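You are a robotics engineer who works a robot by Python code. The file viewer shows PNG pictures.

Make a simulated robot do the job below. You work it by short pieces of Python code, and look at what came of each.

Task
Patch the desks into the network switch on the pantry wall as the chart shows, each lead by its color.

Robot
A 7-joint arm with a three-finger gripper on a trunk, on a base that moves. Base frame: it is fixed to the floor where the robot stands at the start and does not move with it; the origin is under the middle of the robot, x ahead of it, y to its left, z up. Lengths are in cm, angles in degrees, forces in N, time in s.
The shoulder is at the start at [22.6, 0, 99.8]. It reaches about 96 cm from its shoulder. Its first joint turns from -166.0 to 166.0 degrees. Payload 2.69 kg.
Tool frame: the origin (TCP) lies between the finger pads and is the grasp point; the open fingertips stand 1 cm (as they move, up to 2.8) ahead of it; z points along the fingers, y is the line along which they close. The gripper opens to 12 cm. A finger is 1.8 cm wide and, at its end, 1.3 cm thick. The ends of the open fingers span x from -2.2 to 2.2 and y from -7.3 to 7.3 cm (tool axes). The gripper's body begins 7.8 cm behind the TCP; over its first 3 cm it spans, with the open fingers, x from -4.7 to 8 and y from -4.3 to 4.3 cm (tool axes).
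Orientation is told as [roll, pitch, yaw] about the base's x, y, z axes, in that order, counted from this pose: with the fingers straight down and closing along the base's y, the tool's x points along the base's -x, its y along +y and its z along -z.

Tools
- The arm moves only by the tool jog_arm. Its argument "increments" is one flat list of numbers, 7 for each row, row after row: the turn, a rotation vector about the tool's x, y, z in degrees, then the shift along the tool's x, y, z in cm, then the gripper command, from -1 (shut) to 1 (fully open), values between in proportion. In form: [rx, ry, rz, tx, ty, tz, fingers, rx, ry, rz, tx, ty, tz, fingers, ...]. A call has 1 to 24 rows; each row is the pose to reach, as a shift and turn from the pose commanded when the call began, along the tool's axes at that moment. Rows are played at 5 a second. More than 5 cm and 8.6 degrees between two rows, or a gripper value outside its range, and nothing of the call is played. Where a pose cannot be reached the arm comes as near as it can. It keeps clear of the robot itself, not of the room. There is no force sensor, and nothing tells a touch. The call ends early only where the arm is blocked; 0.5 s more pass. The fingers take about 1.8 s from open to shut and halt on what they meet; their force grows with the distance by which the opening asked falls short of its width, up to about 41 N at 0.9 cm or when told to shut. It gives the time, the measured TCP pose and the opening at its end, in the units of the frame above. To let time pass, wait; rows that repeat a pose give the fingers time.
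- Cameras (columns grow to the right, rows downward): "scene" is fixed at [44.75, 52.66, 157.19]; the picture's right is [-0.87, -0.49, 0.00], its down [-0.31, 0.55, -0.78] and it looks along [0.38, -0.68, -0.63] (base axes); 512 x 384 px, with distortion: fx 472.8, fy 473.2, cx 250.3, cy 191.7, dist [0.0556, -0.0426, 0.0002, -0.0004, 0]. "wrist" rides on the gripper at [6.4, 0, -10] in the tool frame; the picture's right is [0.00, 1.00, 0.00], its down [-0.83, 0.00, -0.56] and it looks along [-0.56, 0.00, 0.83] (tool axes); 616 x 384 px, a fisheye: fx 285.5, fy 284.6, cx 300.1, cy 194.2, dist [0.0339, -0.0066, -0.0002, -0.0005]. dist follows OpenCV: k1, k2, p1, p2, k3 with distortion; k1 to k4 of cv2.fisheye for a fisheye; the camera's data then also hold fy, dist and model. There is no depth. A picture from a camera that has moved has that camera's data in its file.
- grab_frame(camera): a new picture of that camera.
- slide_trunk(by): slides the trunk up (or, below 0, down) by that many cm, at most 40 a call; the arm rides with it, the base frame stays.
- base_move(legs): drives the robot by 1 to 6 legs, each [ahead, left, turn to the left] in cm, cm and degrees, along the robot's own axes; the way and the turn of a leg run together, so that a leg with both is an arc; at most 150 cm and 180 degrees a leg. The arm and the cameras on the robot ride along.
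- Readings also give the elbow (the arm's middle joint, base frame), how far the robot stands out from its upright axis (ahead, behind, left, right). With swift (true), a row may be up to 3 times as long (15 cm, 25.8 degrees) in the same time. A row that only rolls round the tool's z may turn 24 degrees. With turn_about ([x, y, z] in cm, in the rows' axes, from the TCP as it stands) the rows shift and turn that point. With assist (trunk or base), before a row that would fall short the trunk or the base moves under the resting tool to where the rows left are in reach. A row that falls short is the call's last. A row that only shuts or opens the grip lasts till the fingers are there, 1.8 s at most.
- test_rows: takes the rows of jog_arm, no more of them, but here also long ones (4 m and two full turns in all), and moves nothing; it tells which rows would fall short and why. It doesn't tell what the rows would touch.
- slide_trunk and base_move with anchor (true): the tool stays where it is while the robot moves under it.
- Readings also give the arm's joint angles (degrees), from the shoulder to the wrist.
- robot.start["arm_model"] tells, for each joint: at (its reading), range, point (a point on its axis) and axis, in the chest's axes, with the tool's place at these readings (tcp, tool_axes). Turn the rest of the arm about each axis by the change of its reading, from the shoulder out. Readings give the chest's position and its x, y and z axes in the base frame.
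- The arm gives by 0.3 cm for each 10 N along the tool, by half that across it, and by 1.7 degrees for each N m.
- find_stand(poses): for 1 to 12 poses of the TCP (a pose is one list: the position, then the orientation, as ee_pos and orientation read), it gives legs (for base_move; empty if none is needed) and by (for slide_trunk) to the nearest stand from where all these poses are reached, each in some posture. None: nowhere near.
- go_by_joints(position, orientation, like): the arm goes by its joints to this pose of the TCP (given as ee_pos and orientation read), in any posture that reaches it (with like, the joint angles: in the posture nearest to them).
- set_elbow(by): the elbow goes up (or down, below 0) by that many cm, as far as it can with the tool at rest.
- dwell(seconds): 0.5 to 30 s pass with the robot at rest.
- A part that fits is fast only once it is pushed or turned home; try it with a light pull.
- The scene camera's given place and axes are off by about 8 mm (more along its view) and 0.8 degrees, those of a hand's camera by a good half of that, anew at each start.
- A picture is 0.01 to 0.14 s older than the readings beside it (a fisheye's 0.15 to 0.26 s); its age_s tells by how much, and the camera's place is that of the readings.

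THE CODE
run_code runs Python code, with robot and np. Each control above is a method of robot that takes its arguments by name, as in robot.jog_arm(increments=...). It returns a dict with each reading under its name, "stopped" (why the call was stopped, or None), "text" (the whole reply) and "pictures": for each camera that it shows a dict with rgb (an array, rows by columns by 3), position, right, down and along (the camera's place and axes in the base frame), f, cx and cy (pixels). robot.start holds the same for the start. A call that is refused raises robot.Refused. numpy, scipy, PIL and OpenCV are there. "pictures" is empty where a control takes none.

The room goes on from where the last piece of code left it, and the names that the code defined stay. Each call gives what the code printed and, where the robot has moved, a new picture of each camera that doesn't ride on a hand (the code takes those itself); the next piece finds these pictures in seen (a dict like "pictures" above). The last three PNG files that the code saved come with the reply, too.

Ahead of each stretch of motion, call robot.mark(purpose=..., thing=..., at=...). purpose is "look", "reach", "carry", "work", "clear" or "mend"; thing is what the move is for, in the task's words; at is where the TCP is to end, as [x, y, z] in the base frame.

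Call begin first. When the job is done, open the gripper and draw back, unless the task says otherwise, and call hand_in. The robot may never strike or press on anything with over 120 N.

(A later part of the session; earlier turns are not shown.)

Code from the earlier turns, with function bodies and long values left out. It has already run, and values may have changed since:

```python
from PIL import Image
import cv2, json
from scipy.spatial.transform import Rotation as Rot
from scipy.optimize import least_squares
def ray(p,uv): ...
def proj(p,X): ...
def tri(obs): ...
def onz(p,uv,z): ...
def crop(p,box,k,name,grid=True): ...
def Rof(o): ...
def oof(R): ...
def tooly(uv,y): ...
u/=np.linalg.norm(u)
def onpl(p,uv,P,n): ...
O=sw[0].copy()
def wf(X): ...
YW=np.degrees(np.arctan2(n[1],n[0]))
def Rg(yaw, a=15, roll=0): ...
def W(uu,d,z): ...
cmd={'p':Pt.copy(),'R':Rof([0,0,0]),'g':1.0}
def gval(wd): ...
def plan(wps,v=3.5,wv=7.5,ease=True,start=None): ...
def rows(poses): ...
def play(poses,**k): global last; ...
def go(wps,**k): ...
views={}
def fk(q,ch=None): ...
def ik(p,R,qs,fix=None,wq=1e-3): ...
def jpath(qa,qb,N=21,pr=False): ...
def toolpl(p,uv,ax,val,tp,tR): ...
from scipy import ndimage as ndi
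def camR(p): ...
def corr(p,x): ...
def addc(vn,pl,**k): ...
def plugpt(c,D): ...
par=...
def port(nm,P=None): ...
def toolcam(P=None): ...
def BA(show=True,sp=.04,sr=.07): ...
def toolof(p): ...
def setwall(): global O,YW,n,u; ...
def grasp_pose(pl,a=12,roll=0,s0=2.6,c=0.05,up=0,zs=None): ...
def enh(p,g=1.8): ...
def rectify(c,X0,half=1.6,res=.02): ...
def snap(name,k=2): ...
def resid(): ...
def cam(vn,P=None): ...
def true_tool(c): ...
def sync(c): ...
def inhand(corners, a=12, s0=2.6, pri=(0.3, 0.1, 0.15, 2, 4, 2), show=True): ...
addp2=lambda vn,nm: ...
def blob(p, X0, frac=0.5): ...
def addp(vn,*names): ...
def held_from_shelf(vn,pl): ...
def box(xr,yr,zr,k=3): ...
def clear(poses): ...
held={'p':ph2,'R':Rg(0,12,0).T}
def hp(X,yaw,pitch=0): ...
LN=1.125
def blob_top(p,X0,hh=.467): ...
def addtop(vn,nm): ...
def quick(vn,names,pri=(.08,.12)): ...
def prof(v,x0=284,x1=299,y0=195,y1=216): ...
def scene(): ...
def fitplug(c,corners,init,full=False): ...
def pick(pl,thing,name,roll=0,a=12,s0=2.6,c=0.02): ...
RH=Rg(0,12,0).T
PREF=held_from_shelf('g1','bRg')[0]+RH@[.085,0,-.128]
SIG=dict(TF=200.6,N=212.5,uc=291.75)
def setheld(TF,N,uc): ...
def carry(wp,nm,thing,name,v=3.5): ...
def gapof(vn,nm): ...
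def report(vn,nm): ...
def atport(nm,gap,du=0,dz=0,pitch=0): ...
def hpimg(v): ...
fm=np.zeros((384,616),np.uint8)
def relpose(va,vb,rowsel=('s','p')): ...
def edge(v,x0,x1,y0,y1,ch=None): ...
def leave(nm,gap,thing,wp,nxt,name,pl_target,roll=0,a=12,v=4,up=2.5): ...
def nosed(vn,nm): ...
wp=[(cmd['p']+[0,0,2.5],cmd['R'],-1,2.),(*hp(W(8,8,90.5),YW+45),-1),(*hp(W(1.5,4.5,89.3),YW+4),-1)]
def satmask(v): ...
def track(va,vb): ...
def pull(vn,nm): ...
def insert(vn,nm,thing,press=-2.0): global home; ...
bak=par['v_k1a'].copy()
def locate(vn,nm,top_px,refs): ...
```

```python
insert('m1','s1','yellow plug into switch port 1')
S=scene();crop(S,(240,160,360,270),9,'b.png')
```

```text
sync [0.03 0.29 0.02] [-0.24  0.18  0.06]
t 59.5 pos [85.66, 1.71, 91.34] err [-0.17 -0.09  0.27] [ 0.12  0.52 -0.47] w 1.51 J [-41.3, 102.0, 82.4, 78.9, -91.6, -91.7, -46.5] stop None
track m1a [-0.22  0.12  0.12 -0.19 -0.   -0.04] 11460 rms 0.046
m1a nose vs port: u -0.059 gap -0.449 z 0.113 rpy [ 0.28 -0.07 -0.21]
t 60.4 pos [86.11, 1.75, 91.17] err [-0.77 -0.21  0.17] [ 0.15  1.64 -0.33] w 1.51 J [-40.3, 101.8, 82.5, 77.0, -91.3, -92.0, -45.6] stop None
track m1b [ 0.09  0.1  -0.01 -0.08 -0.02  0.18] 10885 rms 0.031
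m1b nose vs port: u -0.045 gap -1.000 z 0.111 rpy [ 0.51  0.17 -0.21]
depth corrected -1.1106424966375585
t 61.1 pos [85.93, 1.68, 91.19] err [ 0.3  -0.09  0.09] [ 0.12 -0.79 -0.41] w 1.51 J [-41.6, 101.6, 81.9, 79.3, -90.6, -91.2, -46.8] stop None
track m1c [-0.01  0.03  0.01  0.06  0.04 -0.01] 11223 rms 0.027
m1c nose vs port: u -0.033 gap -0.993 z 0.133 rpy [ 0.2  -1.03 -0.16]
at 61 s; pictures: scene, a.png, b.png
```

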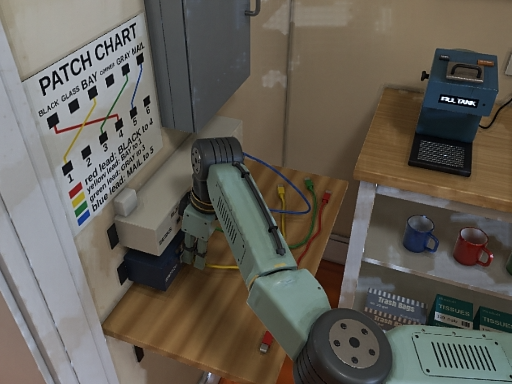

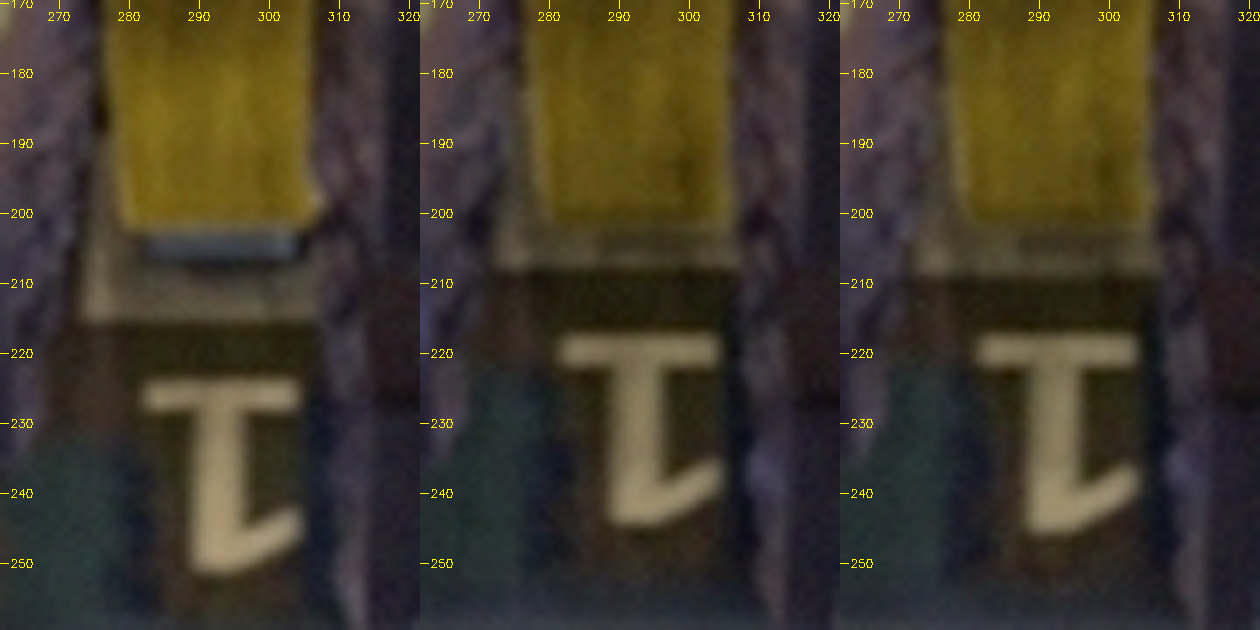

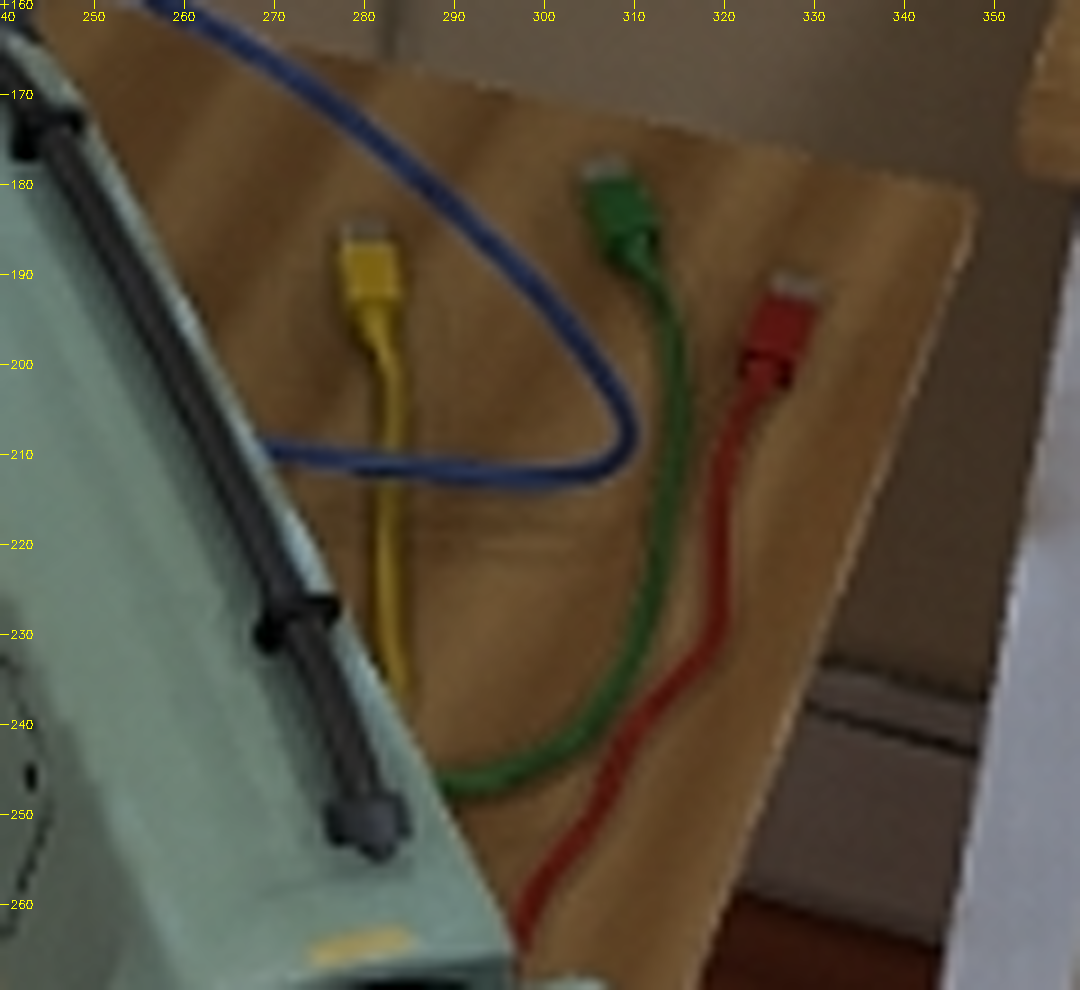

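```python
print([wf(onz(S,q,84.35)).round(1).tolist() for q in[(310.5,188),(313.5,194),(315,201),(314.5,212),(312.5,224),(306,240)]])
rR=par['rR'].copy();print(wf([rR[0],rR[1],84]))
leave('s1',home,'yellow plug in switch port 1',[(W(-8,15,97),Rg(YW-25,12)),(W(-24,22,97),Rg(YW-75,12))],'red lead, right plug','w8',rR)
```

```text
[[-35.6, 16.9, 84.4], [-33.5, 18.2, 84.4], [-31.0, 19.2, 84.4], [-27.1, 20.2, 84.4], [-22.8, 20.9, 84.4], [-17.3, 20.9, 84.4]]
[-34.22  21.42  84.  ]
clear [('block-panel', 1.02), ('fing-switch', 1.05), ('fing-panel', 2.22), ('body-panel', 2.87)]
17 every row is in reach
t 62.0 pos [86.12, 1.74, 91.31] err [ 0.16 -0.08  0.21] [ 0.07  0.21 -0.39] w 3.22 J [-40.7, 101.5, 82.0, 77.6, -91.1, -92.1, -46.0] stop None
t 65.8 pos [72.64, -31.6, 89.92] err [-0.17 -0.01  0.08] [-0.03  0.19 -0.39] w 3.22 J [-14.6, 96.2, 77.6, 85.9, -97.3, -90.7, 8.3] stop None
at 66 s; pictures: scene, w8.png, a.png
```

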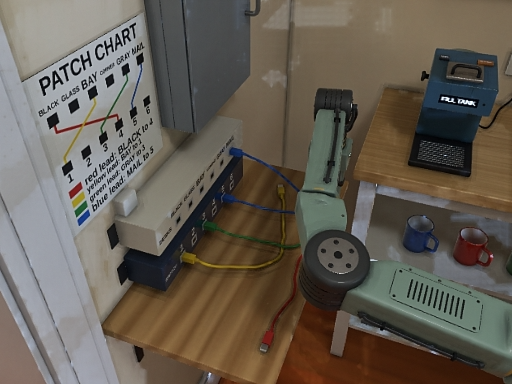

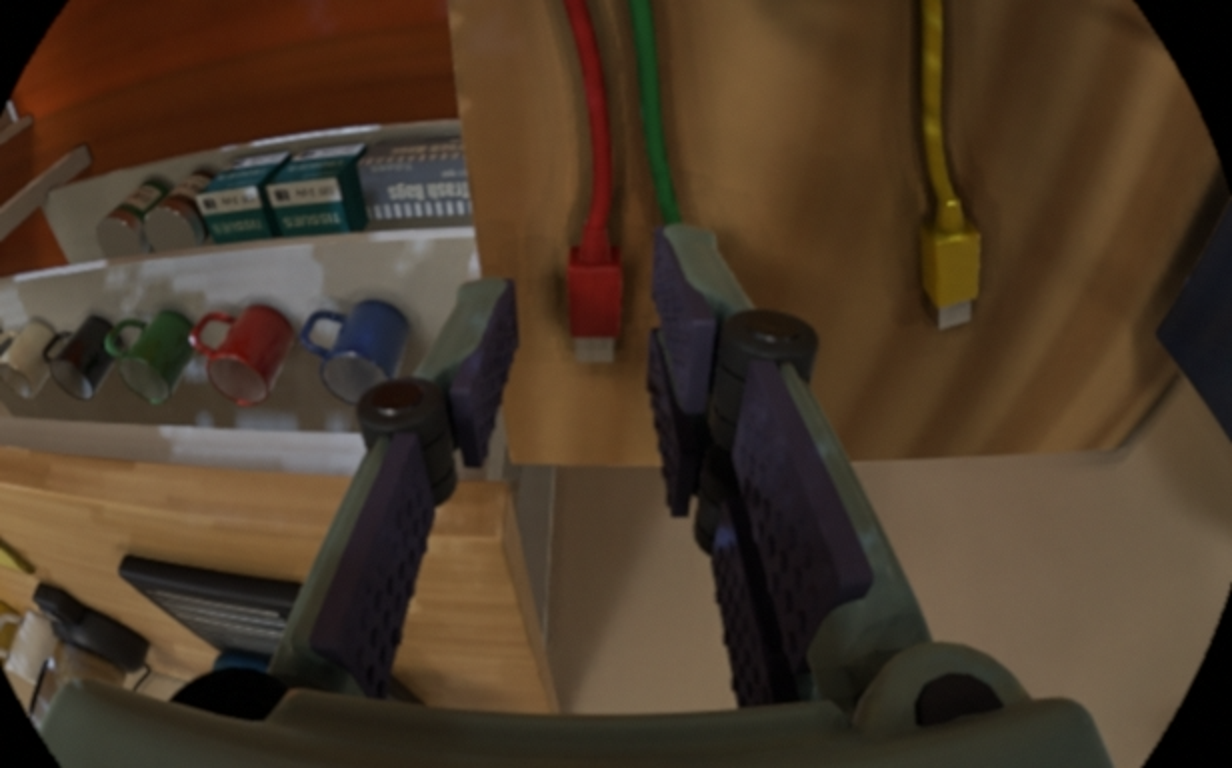

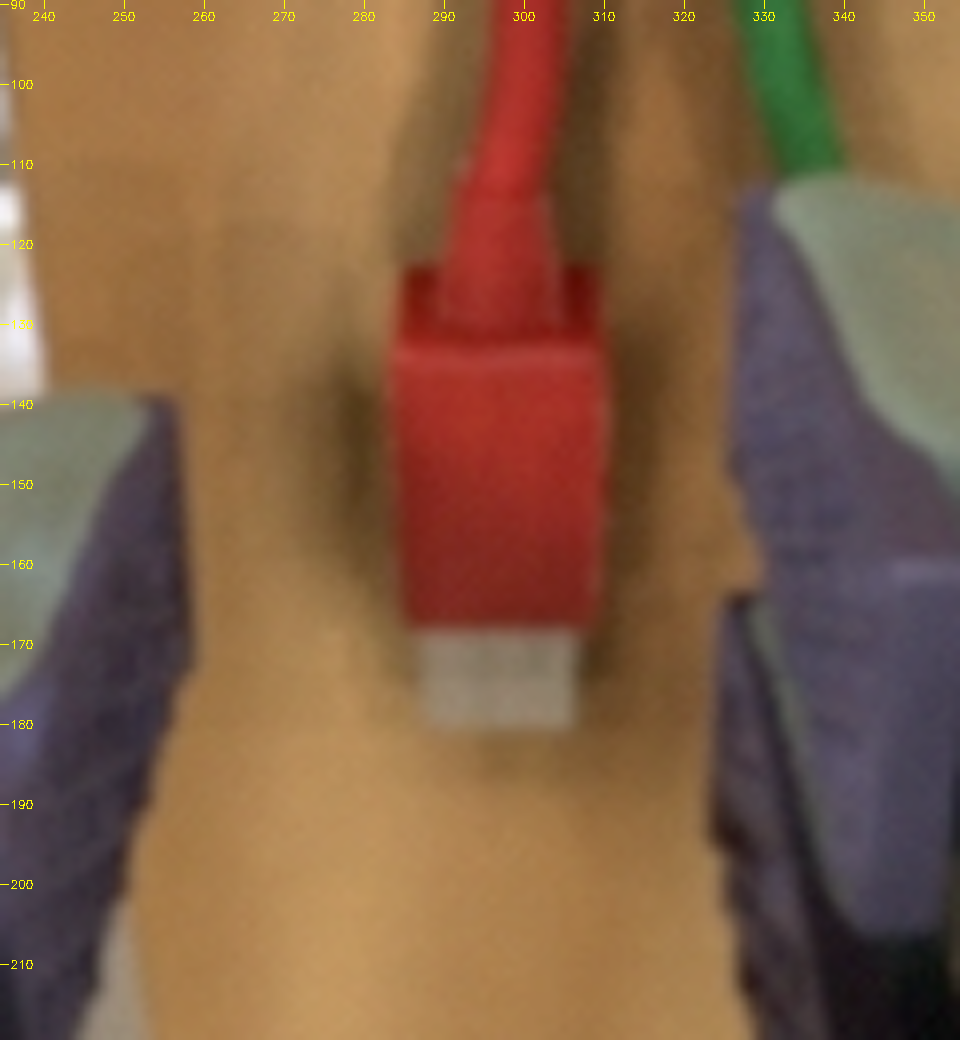

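```python
c=cam('w8')
cw=dict(TBm=(283.3,132.5),TBp=(311,132.5),TFm=(284.8,168),TFp=(309.5,168),Nm=(287.3,180.5),Np=(306.6,180.3),BBm=(284.7,122.7),BBp=(309.5,122.7))
fitplug(c,cw,rR,True);rR=fitplug(c,cw,rR)
def inplug(X,pl):
    a=np.radians(pl[2]);d=X[:2]-pl[:2];return np.array([d@[np.cos(a),np.sin(a)],d@[-np.sin(a),np.cos(a)]])
print([inplug(onz(c,q,84.35),rR) for q in[(336,110),(331,90),(326,60),(323,30)]])
print([inplug(onz(S,q,84.35),rR) for q in[(310.5,188),(313.5,194),(315,201),(314.5,212)]])
yR=fitplug(c,dict(TBm=(467,119),TBp=(490,116),TFm=(468,154),TFp=(488.5,148.5),Nm=(470.5,164),Np=(485.5,159.5)),[83.5,-31,-65])
```

```text
plug [ 73.25 -34.66 -81.12  -0.11  -0.81  -0.07] wall [-34.15  21.48] res [ 0.59  0.21 -0.53  0.2   0.26  0.36 -0.43  0.31  0.37 -0.01 -0.23  0.14 -0.19 -0.58  0.17 -0.58]
plug [ 73.25 -34.58 -80.96] wall [-34.07  21.47] res [ 0.31  0.04 -0.56  0.17  0.14  0.44 -0.36  0.57  0.35  0.15 -0.1   0.45 -0.17 -0.85  0.41 -0.73]
[array([-3.48,  2.08]), array([-4.66,  1.73]), array([-6.29,  1.39]), array([-7.8 ,  1.18])]
[array([1.54, 4.6 ]), array([-0.52,  3.28]), array([-3.02,  2.25]), array([-7.  ,  1.32])]
plug [ 84.09 -31.02 -57.2 ] wall [-32.19  10.22] res [ 1.07  1.82 -0.57 -1.34  0.78 -0.37 -0.04 -0.82 -0.94  0.41 -0.45  0.17]
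at 66 s; pictures: none, as the robot has not moved
```

```python
sync(c)
g=gval(2.2)
P=lambda s,up:(*grasp_pose(rR,12,0,s0=2.55-s,c=.02,up=up),g)
robot.mark(purpose='reach',thing='red lead, right plug',at=P(0,0)[0].tolist())
play([P(1.5,2.3),P(3.2,1.6),P(3.6,.6),P(3.3,.12),P(2.2,.1),P(1.1,.1),P(.3,.08),P(0,0),(*P(0,0)[:2],-1)])
v=snap('g5');crop(enh(v),(235,100,355,230),8,'a.png')
```

```text
sync [-0.27 -0.13 -0.09] [-0.13  0.05 -0.08]
t 68.5 pos [72.99, -31.37, 87.5] err [0.24 0.12 0.19] [ 0.05 -0.29 -0.18] w 1.52 J [-15.2, 95.0, 79.0, 86.6, -96.0, -89.3, 8.7] stop None
at 69 s; pictures: scene, g5.png, a.png
```

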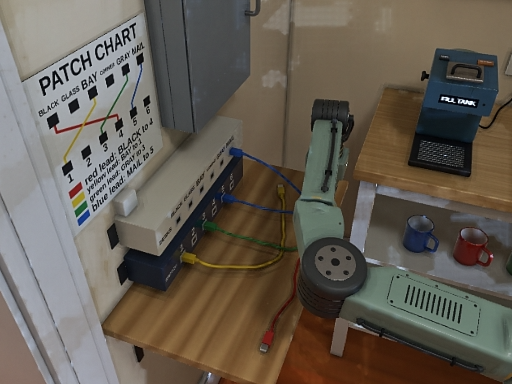

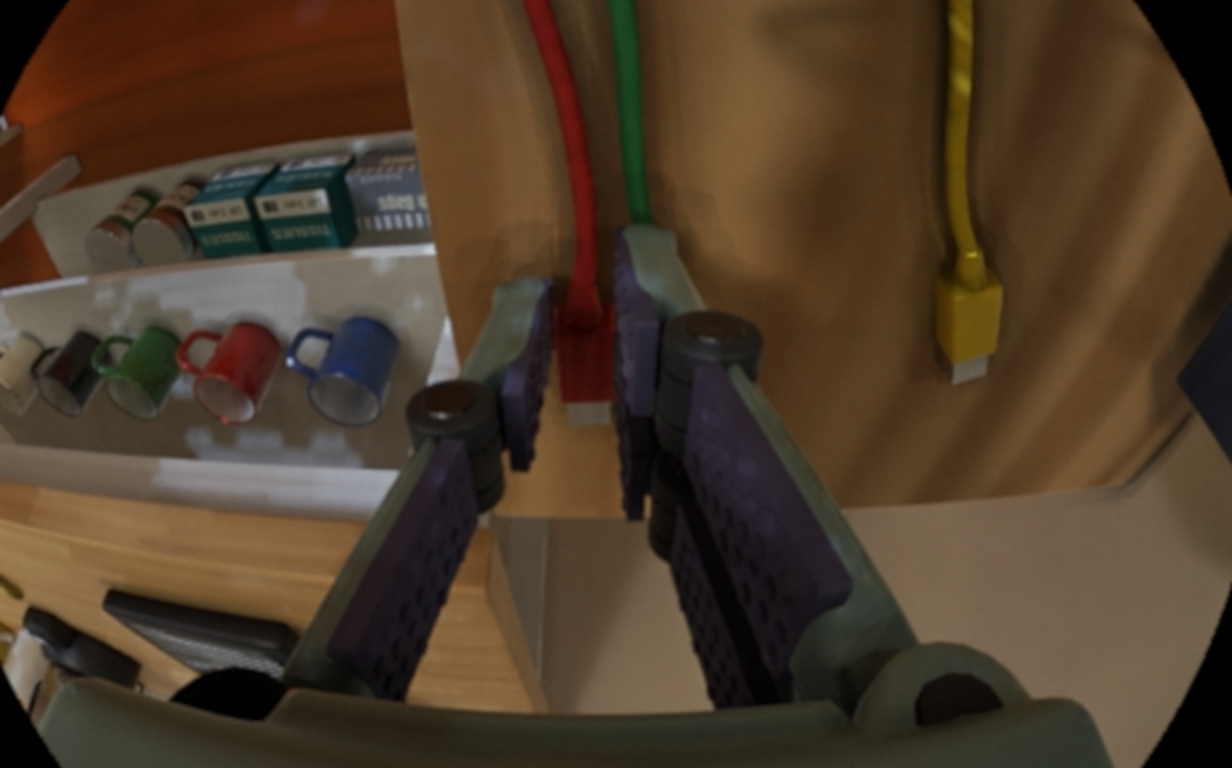

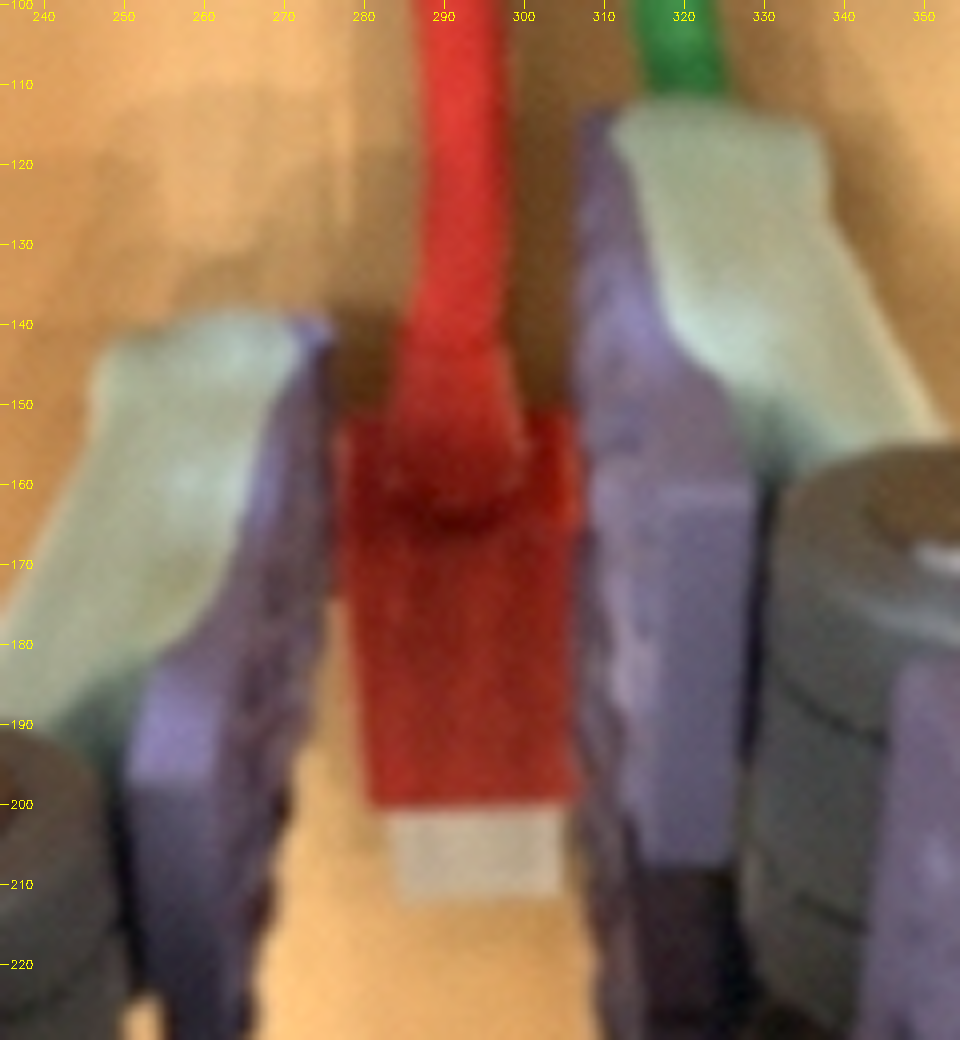

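```python
inhand(dict(TFm=(280.3,200.7),TFp=(306.7,199.8),Nm=(284,212),Np=(304.7,211.2),BBm=(276.7,152),BBp=(305,151)))
setheld(200.3,211.6,294.2)
wp=[(cmd['p']+[0,0,3],cmd['R'],-1,2.),(*hp(W(-29,22,96),YW-70),-1),(*hp(W(-20,16,102),YW-28),-1),(*hp(W(-15,7.5,96.5),YW),-1),(*hp(W(-15,4,90.3),YW),-1)]
carry(wp,'s4','red lead to switch port 4','n1')
```

```text
inhand dev s,t,h,roll,pitch(+nose down),yaw [ 0.05  0.05 -0.13 -1.05  2.25  2.03] +- [0.09 0.01 0.09 1.24 1.16 0.57] res [-0.1   0.38 -0.11  0.36  0.16 -0.19 -0.17 -0.08  0.06 -0.16  0.07 -0.26]
held [-2.54  0.09  3.43]
clear [('block-panel', 2.36), ('fing-switch', 2.39), ('fing-panel', 3.91), ('body-panel', 4.2)]
clear [('block-panel', 0.43), ('fing-switch', 0.47), ('fing-panel', 1.98), ('body-panel', 2.28)]
20 every row is in reach
t 72.9 pos [86.85, -13.5, 91.45] err [ 0.32 -0.13  0.31] [ 0.13 -0.18 -0.19] w 1.52 J [-23.1, 104.5, 87.1, 70.8, -92.5, -90.8, -56.7] stop None
at 73 s; pictures: scene, n1.png, a.png
```

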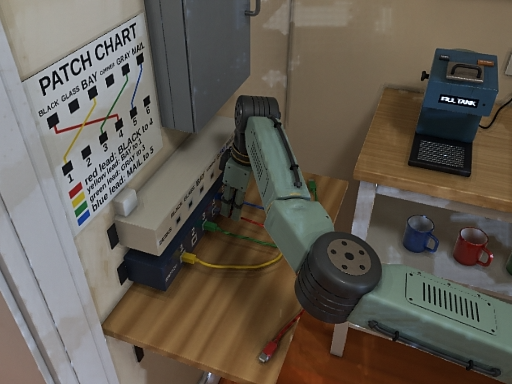

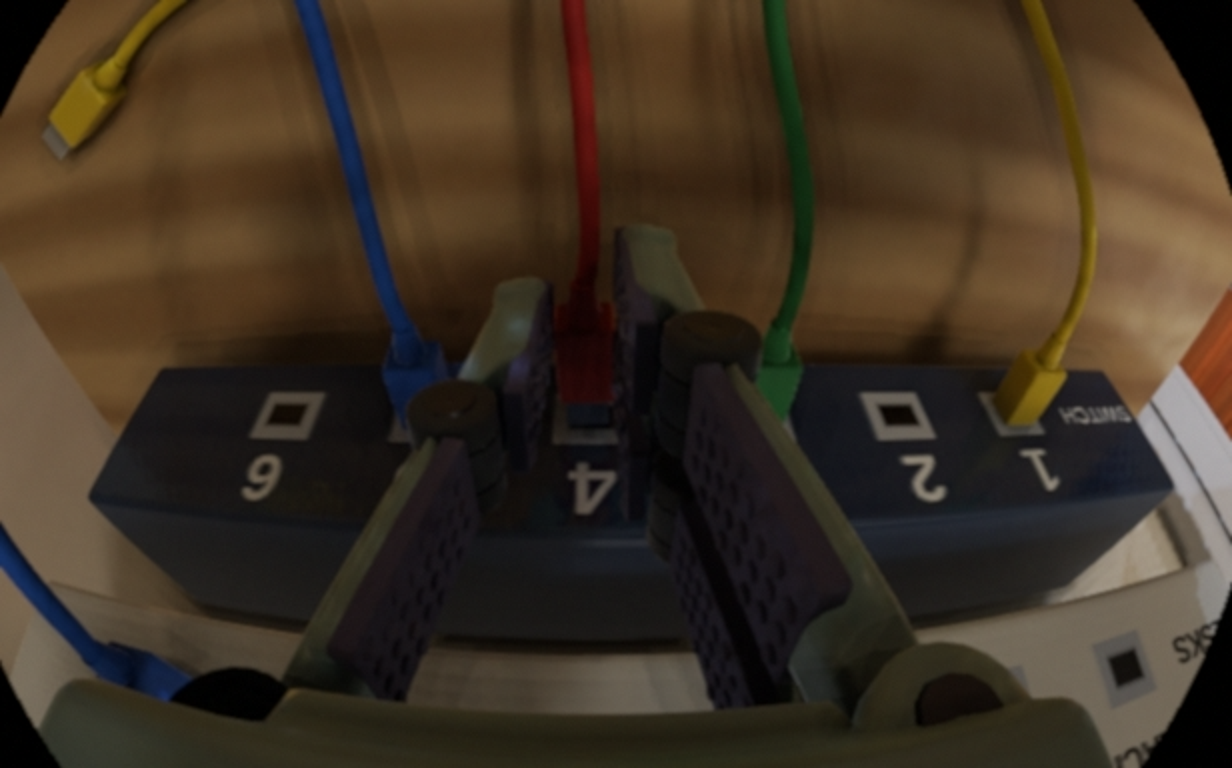

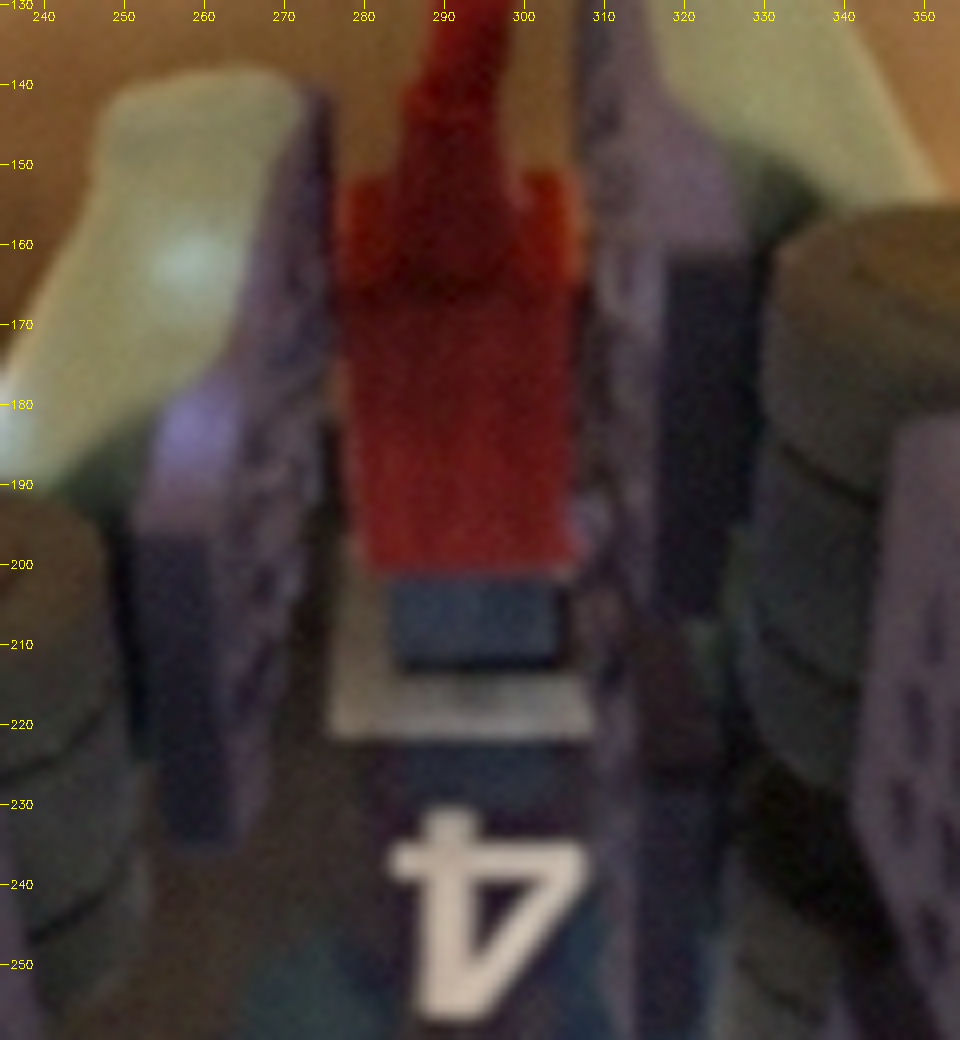

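```python
def setheld(TF,N,uc,yaw=0):
    dv=((TF-SIG['TF'])+(N-SIG['N']))/2;du=uc-SIG['uc']
    held['R']=RH@Rot.from_euler('z',yaw,degrees=True).as_matrix();held['p']=PREF+RH@[dv*.055,du*.054-LN*np.radians(yaw),dv*.025];print('held',held['p'])
setheld(200.8,211.9,294.0,1.8)
def locate2(vn,nm,top_px,refs):
    par['v_'+vn]=np.zeros(6)
    def f(x):
        c=corr(views[vn],par['wc']+x);return np.r_[(proj(c,port(nm)+[0,0,.467])-top_px)/.3,x[:3]/.15,x[3:]/.15]
    par['v_'+vn]=least_squares(f,np.zeros(6)).x
    addp(vn,*refs);quick(vn,refs,pri=(.15,.15));report(vn,nm);print('top px',proj(cam(vn),port(nm)+[0,0,.467]),top_px)
locate2('n1','s4',(295.2,213.8),['s2','s6','p1'])
```

```text
held [-2.57  0.04  3.43]
n1 s2 [448.8  207.06] size [1.3  0.91] off [0.02 0.  ]
n1 s6 [143.11 206.67] size [1.32 0.93] off [-0.01  0.03]
n1 p1 [562.68 333.33] size [1.31 0.94] off [-0.02  0.01]
v [ 0.11  0.02  0.03 -0.15  0.1   0.03] res [-0.15  0.09  0.06 -0.05  0.13 -0.01]
n1 nose vs port: u -0.068 gap 0.474 z 0.304 rpy [ 0.21 -0.28  1.91]
top px [295.27 214.06] (295.2, 213.8)
at 73 s; pictures: none, as the robot has not moved
```

```python
insert('n1','s4','red plug into switch port 4')
S=scene();crop(S,(230,290,330,380),10,'b.png')
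```

```text
sync [ 0.3  -0.03  0.27] [ 0.26 -0.23  0.11]
t 74.3 pos [87.65, -13.1, 91.26] err [-0.5  -0.12  0.17] [-0.37  0.46 -0.38] w 1.52 J [-22.7, 103.6, 86.7, 68.6, -92.3, -90.5, -52.8] stop None
track n1a [-0.03  0.03  0.08 -0.02 -0.05  0.04] 19990 rms 0.035
n1a nose vs port: u 0.002 gap -0.321 z 0.039 rpy [-0.22 -0.   -0.2 ]
t 75.3 pos [88.35, -12.97, 91.29] err [-0.84 -0.16  0.26] [-0.13  1.6  -0.49] w 1.52 J [-21.5, 104.3, 88.1, 66.1, -93.2, -90.3, -51.5] stop None
track n1b [-0.12 -0.09 -0.08  0.07  0.35  0.02] 19346 rms 0.031
n1b nose vs port: u -0.001 gap -0.933 z 0.085 rpy [0.27 0.38 0.07]
depth corrected -1.0171953742566495
t 75.9 pos [88.15, -12.9, 91.33] err [0.27 0.12 0.2 ] [-0.22 -0.63 -0.48] w 1.52 J [-22.9, 104.2, 87.4, 68.8, -92.5, -89.6, -52.8] stop None
track n1c [ 0.06  0.09  0.15  0.24 -0.05  0.05] 19074 rms 0.02
n1c nose vs port: u -0.000 gap -0.926 z 0.127 rpy [-0.03 -0.54 -0.25]
at 76 s; pictures: scene, a.png, b.png
```

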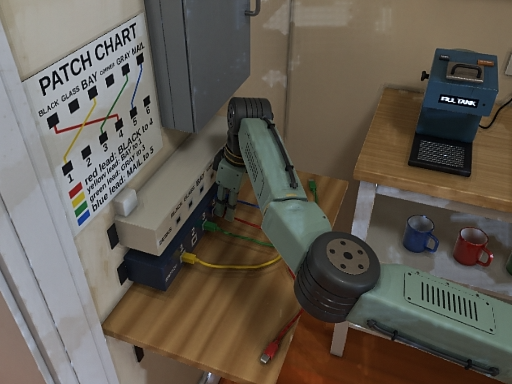

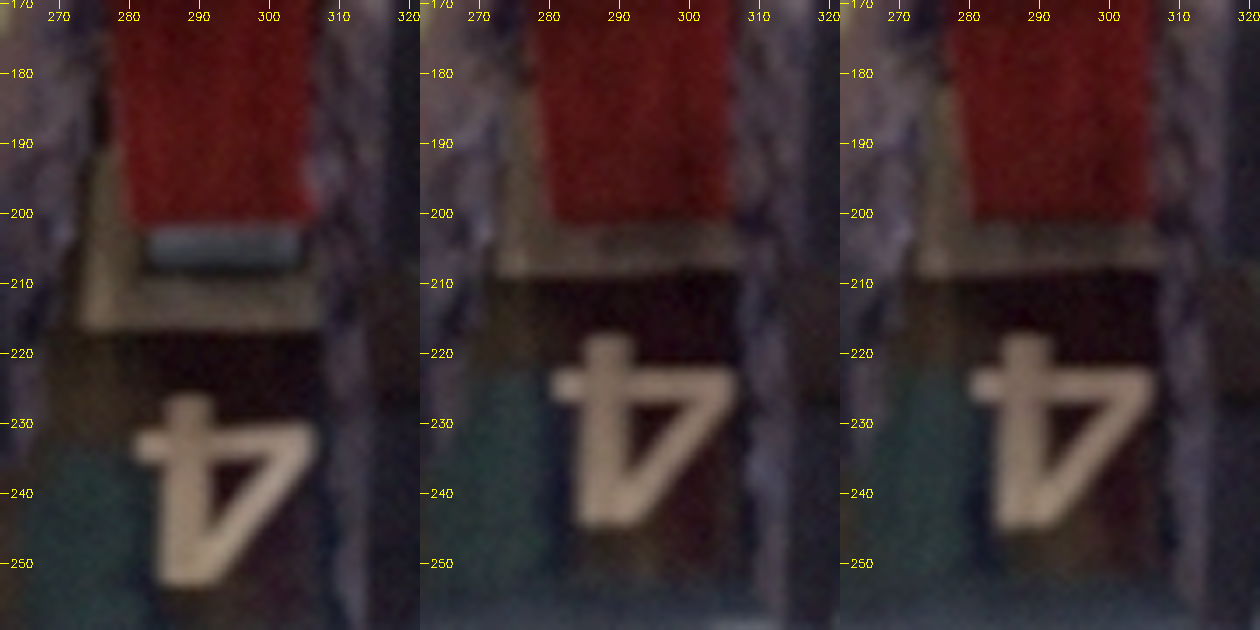

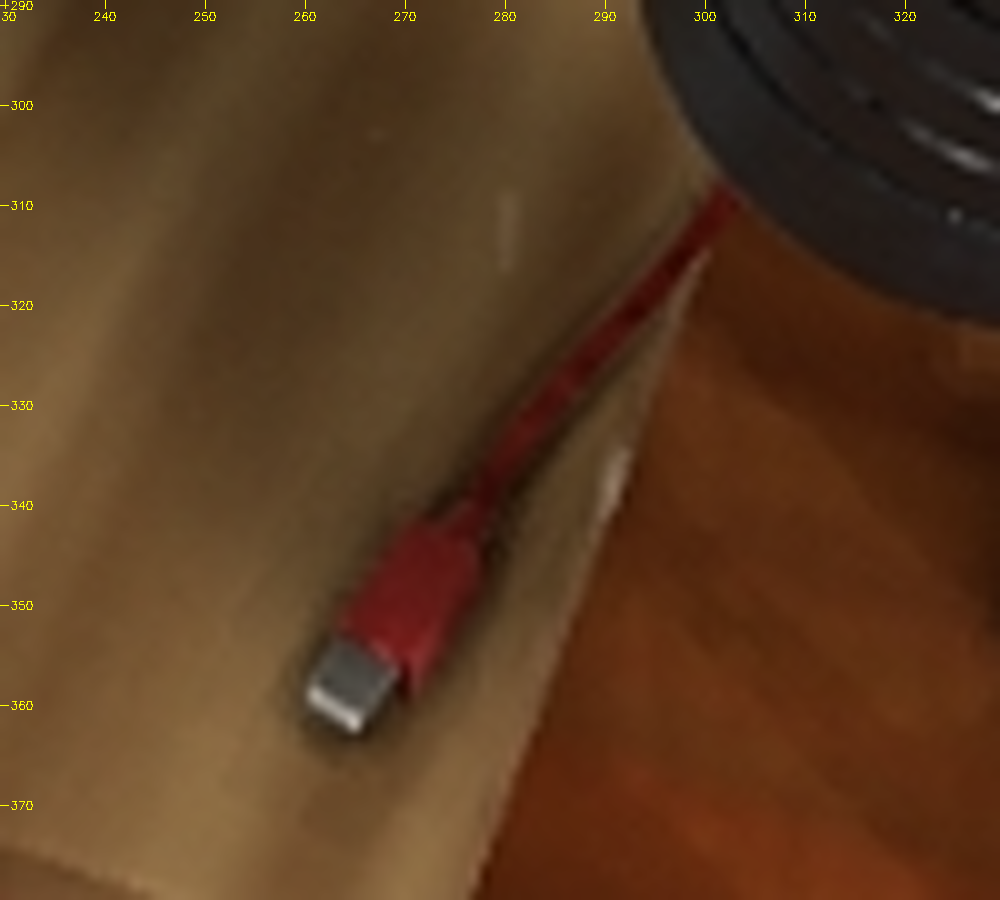

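```python
rL=fitplug(S,dict(TFm=(263,352.5),TBm=(270.5,341.3),TBp=(277,344.3),TFp=(270.3,356),Nm=(260.3,357.5),Np=(266,361)),[65,11,88])
leave('s4',home,'red plug in switch port 4',[(W(-8,12,96),Rg(YW+30,12)),(W(3,20,95),Rg(YW+70,12))],'red lead, left plug','w9',rL)
```

```text
plug [65.29 11.44 88.42] wall [12.63 22.36] res [-0.08 -0.52 -0.28 -0.38  0.37  0.37 -0.13 -0.1  -0.08  0.42  0.19  0.19]
clear [('block-panel', 1.06), ('fing-switch', 1.08), ('fing-panel', 2.18), ('body-panel', 2.84)]
16 every row is in reach
t 76.8 pos [88.08, -12.89, 91.07] err [-0.12  0.08 -0.06] [ 0.01 -0.1  -0.61] w 3.21 J [-22.3, 104.1, 87.5, 67.6, -92.6, -90.2, -52.1] stop None
t 80.5 pos [65.05, 8.46, 90.0] err [-0.15  0.2   0.16] [ 0.   0.1 -0.4] w 3.21 J [-66.2, 111.6, 82.8, 115.2, -104.6, -96.0, -137.6] stop None
at 80 s; pictures: scene, w9.png, a.png
```

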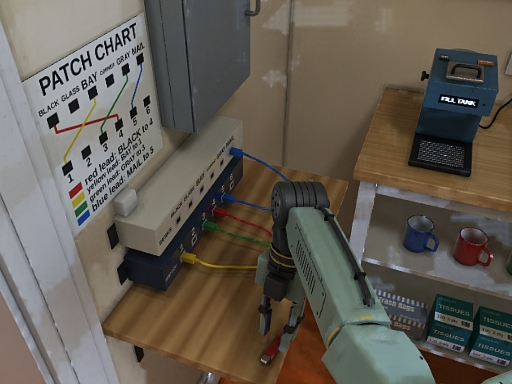

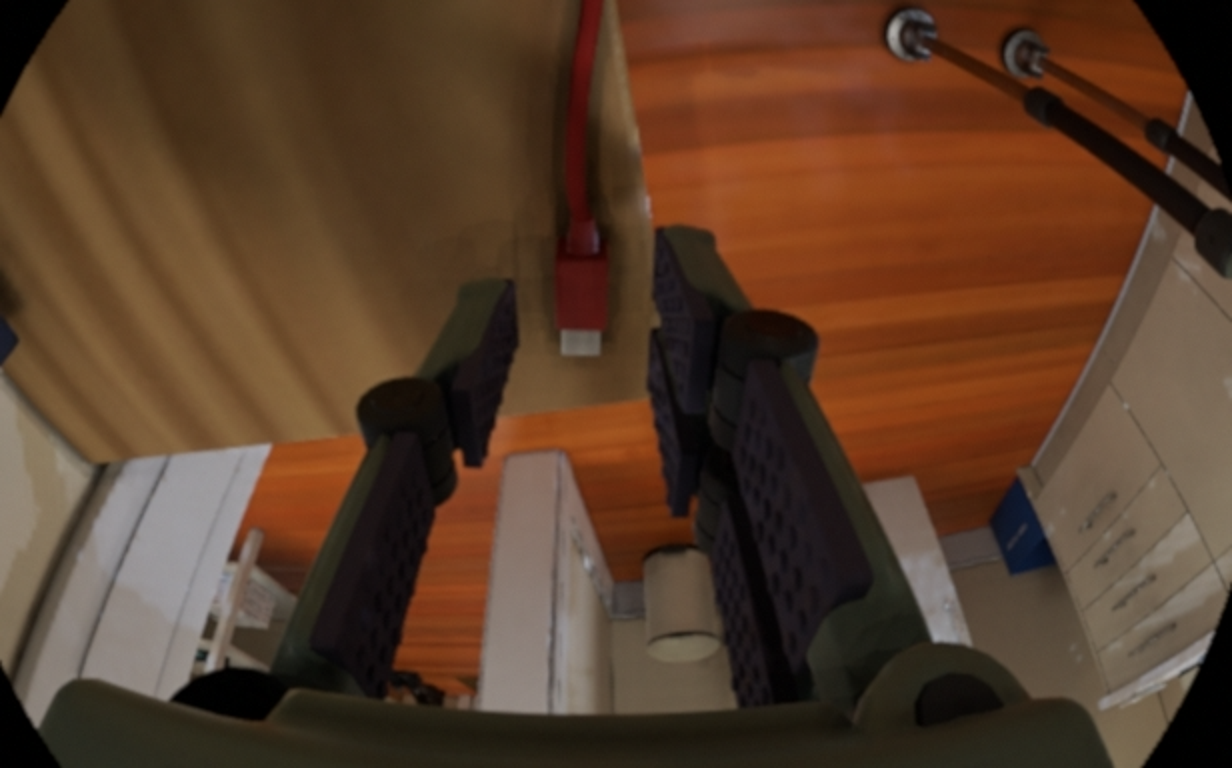

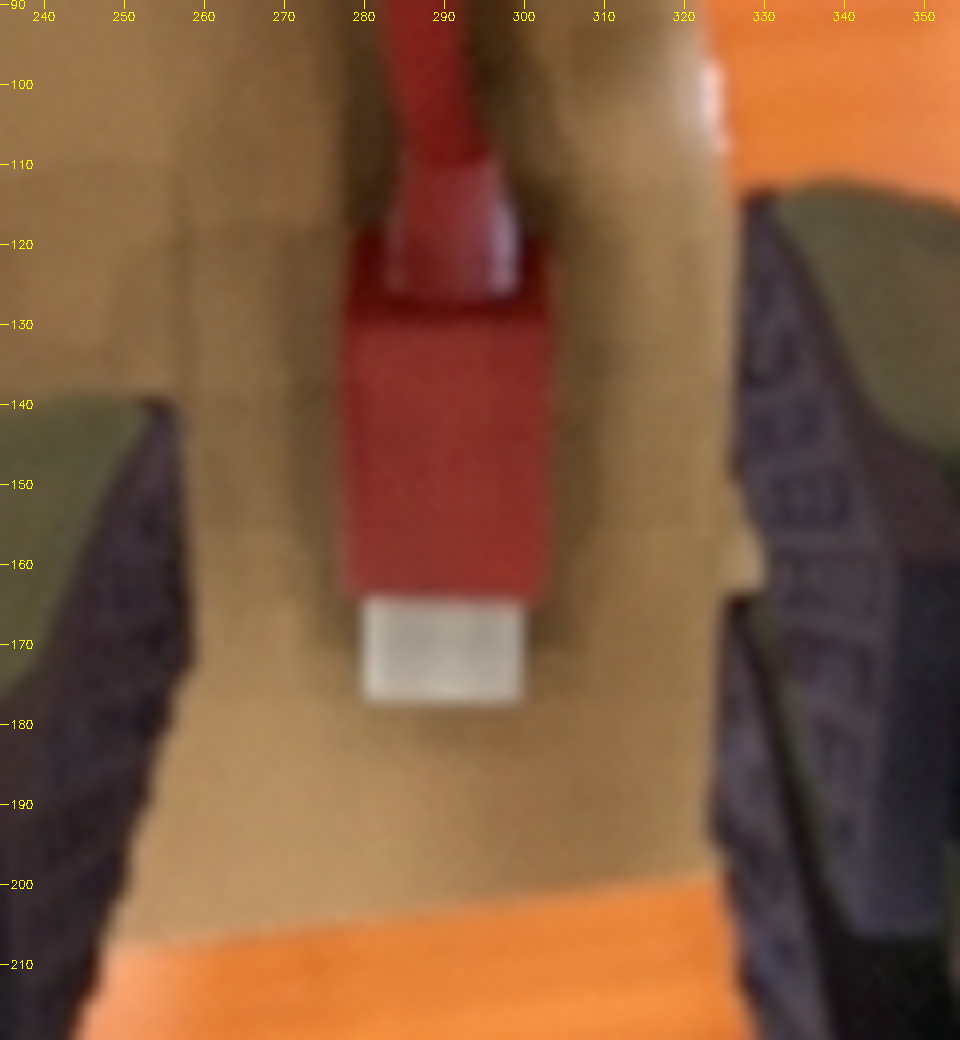

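```python
c=cam('w9')
cw=dict(TBm=(277,129.3),TBp=(304,129.5),TFm=(277.7,164),TFp=(302.5,164.3),Nm=(280,177.2),Np=(299.6,177.4),BBm=(278.7,119),BBp=(303,119.2))
fitplug(c,cw,rL,True);rL=fitplug(c,cw,rL)
sync(c)
pick(rL,'red lead, left plug','g6',s0=2.55);
```

```text
plug [65.35 11.27 86.63 -0.08 -0.83  0.56] wall [12.45 22.33] res [ 0.33 -0.21 -0.2  -0.01  0.38  0.71 -0.51  0.73  0.57 -0.32 -0.4  -0.28 -0.46 -0.38  0.29 -0.19]
plug [65.34 11.22 86.8 ] wall [12.41 22.35] res [ 0.11 -0.57 -0.29 -0.22  0.29  0.8  -0.47  0.99  0.57 -0.01 -0.29  0.17 -0.39 -0.6   0.48 -0.28]
sync [-0.12  0.12  0.14] [-0.07  0.1  -0.09]
clear [('body-panel', 18.68), ('body-switch', 18.94), ('fing-switch', 19.01), ('fing-panel', 19.13)]
t 82.8 pos [65.08, 8.24, 87.02] err [-0.08  0.15 -0.29] [-0.09  0.1  -0.38] w 1.51 J [-65.5, 110.0, 85.9, 117.0, -101.8, -93.5, -137.8] stop None
at 83 s; pictures: scene, g6.png, a.png
```

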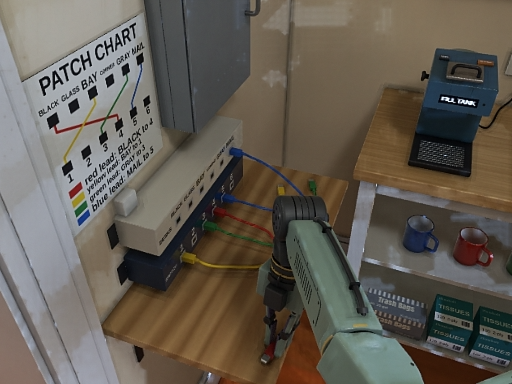

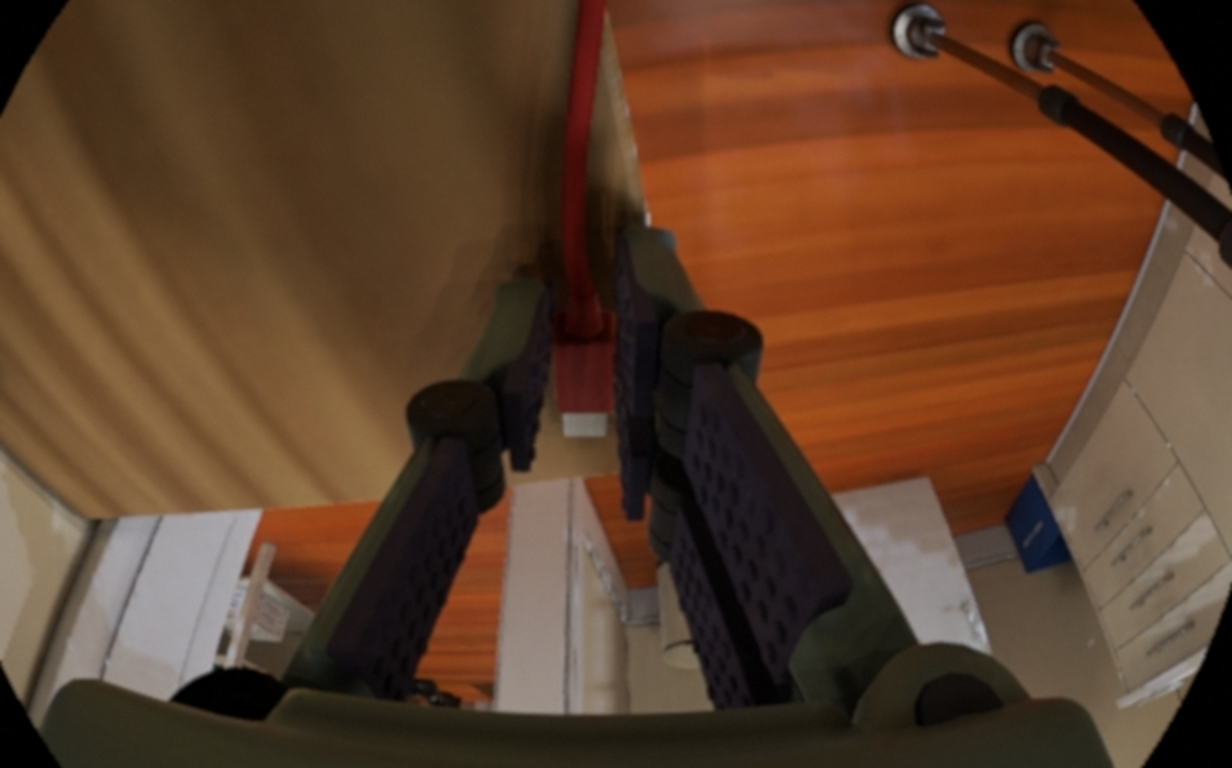

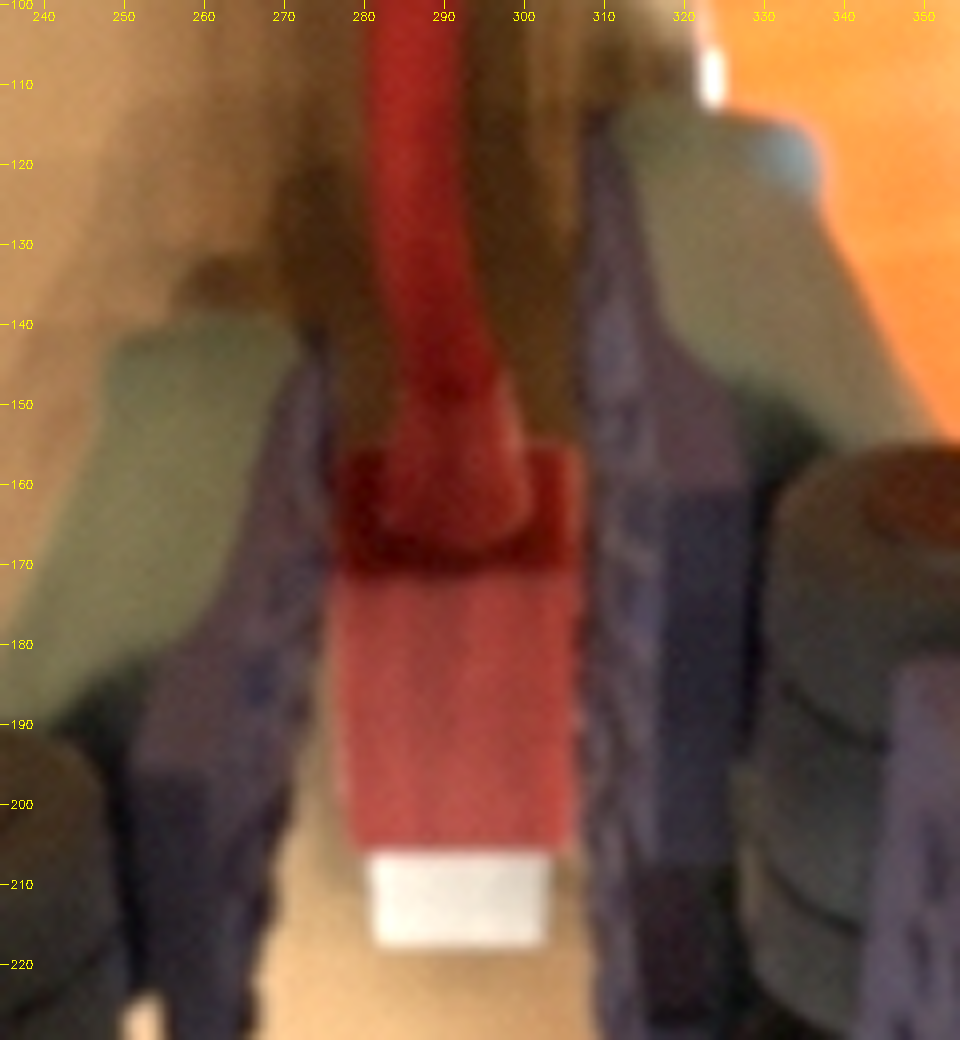

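```python
def shelfheld(vn,TF,N,uc,BB):
    c=corr(views[vn],par['wc']);tp,tR=true_tool(c);z0=par['zs'][0]+par['D'][2]/2;Rw=tR@RH;yaw=np.degrees(np.arctan2(Rw[1,0],Rw[0,0]));Rw=Rot.from_euler('z',yaw,degrees=True).as_matrix();i0=tp+tR@PREF
    f=lambda x:(proj(c,np.array([x[0],x[1],z0])+np.array([[0,0,.549],[LN,0,.4],[-2.53,0,-.549]])@Rw.T)-[[uc,TF],[uc,N],[uc,BB]]).ravel()
    s=least_squares(f,i0[:2]);P_=tR.T@(np.r_[s.x,z0]-tp);print(vn,'rel PREF (s,t,h)',RH.T@(P_-PREF),'tool z',tp[2].round(2),'reading',views[vn]['tp'][2]);return P_
for a in[('g1',200.6,212.5,291.75,151.5),('g2',199.7,211.6,291.9,150.7),('g3',202.2,213.8,291.9,153),('g4',201.5,212.9,292.8,152.3),('g5',200.3,211.6,293,151.5),('g6',205.8,217.8,291.9,155.7)]: shelfheld(*a)
```

```text
g1 rel PREF (s,t,h) [-0.1   0.02  0.15] tool z 87.31 reading 87.4
g2 rel PREF (s,t,h) [ 0.25  0.02 -0.29] tool z 87.74 reading 87.63
g3 rel PREF (s,t,h) [-0.01  0.03  0.17] tool z 87.28 reading 87.42
g4 rel PREF (s,t,h) [0.05 0.07 0.04] tool z 87.43 reading 87.61
g5 rel PREF (s,t,h) [ 0.11  0.08 -0.11] tool z 87.57 reading 87.5
g6 rel PREF (s,t,h) [0.03 0.03 0.38] tool z 87.09 reading 87.02
at 83 s; pictures: none, as the robot has not moved
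```

```python
held['R']=RH;held['p']=PREF+RH@[0,.01,.37];print(proj(toolcam(),held['p']+RH@[LN,0,.4]))
wp=[(cmd['p']+[0,0,3],cmd['R'],-1,2.),(*hp(W(9,18,93),YW+52),-1),(*hp(W(3,10,98),YW+15),-1),(*hp(W(0,4.5,98.2),YW),-1)]
carry(wp,'p1','red lead to BLACK','o1')
```

```text
[291.89 217.07]
clear [('fing-panel', 2.43), ('fing-switch', 6.29), ('body-panel', 7.89), ('body-cab', 8.27)]
clear [('fing-panel', 0.51), ('fing-switch', 5.82), ('body-panel', 7.05), ('body-cab', 7.42)]
16 every row is in reach
t 86.5 pos [84.31, 1.75, 100.31] err [ 0.11  0.14 -0.17] [-0.1  -0.01 -0.23] w 1.51 J [-40.8, 109.1, 77.6, 74.6, -97.0, -97.9, -44.8] stop None
at 86 s; pictures: scene, o1.png, a.png
```

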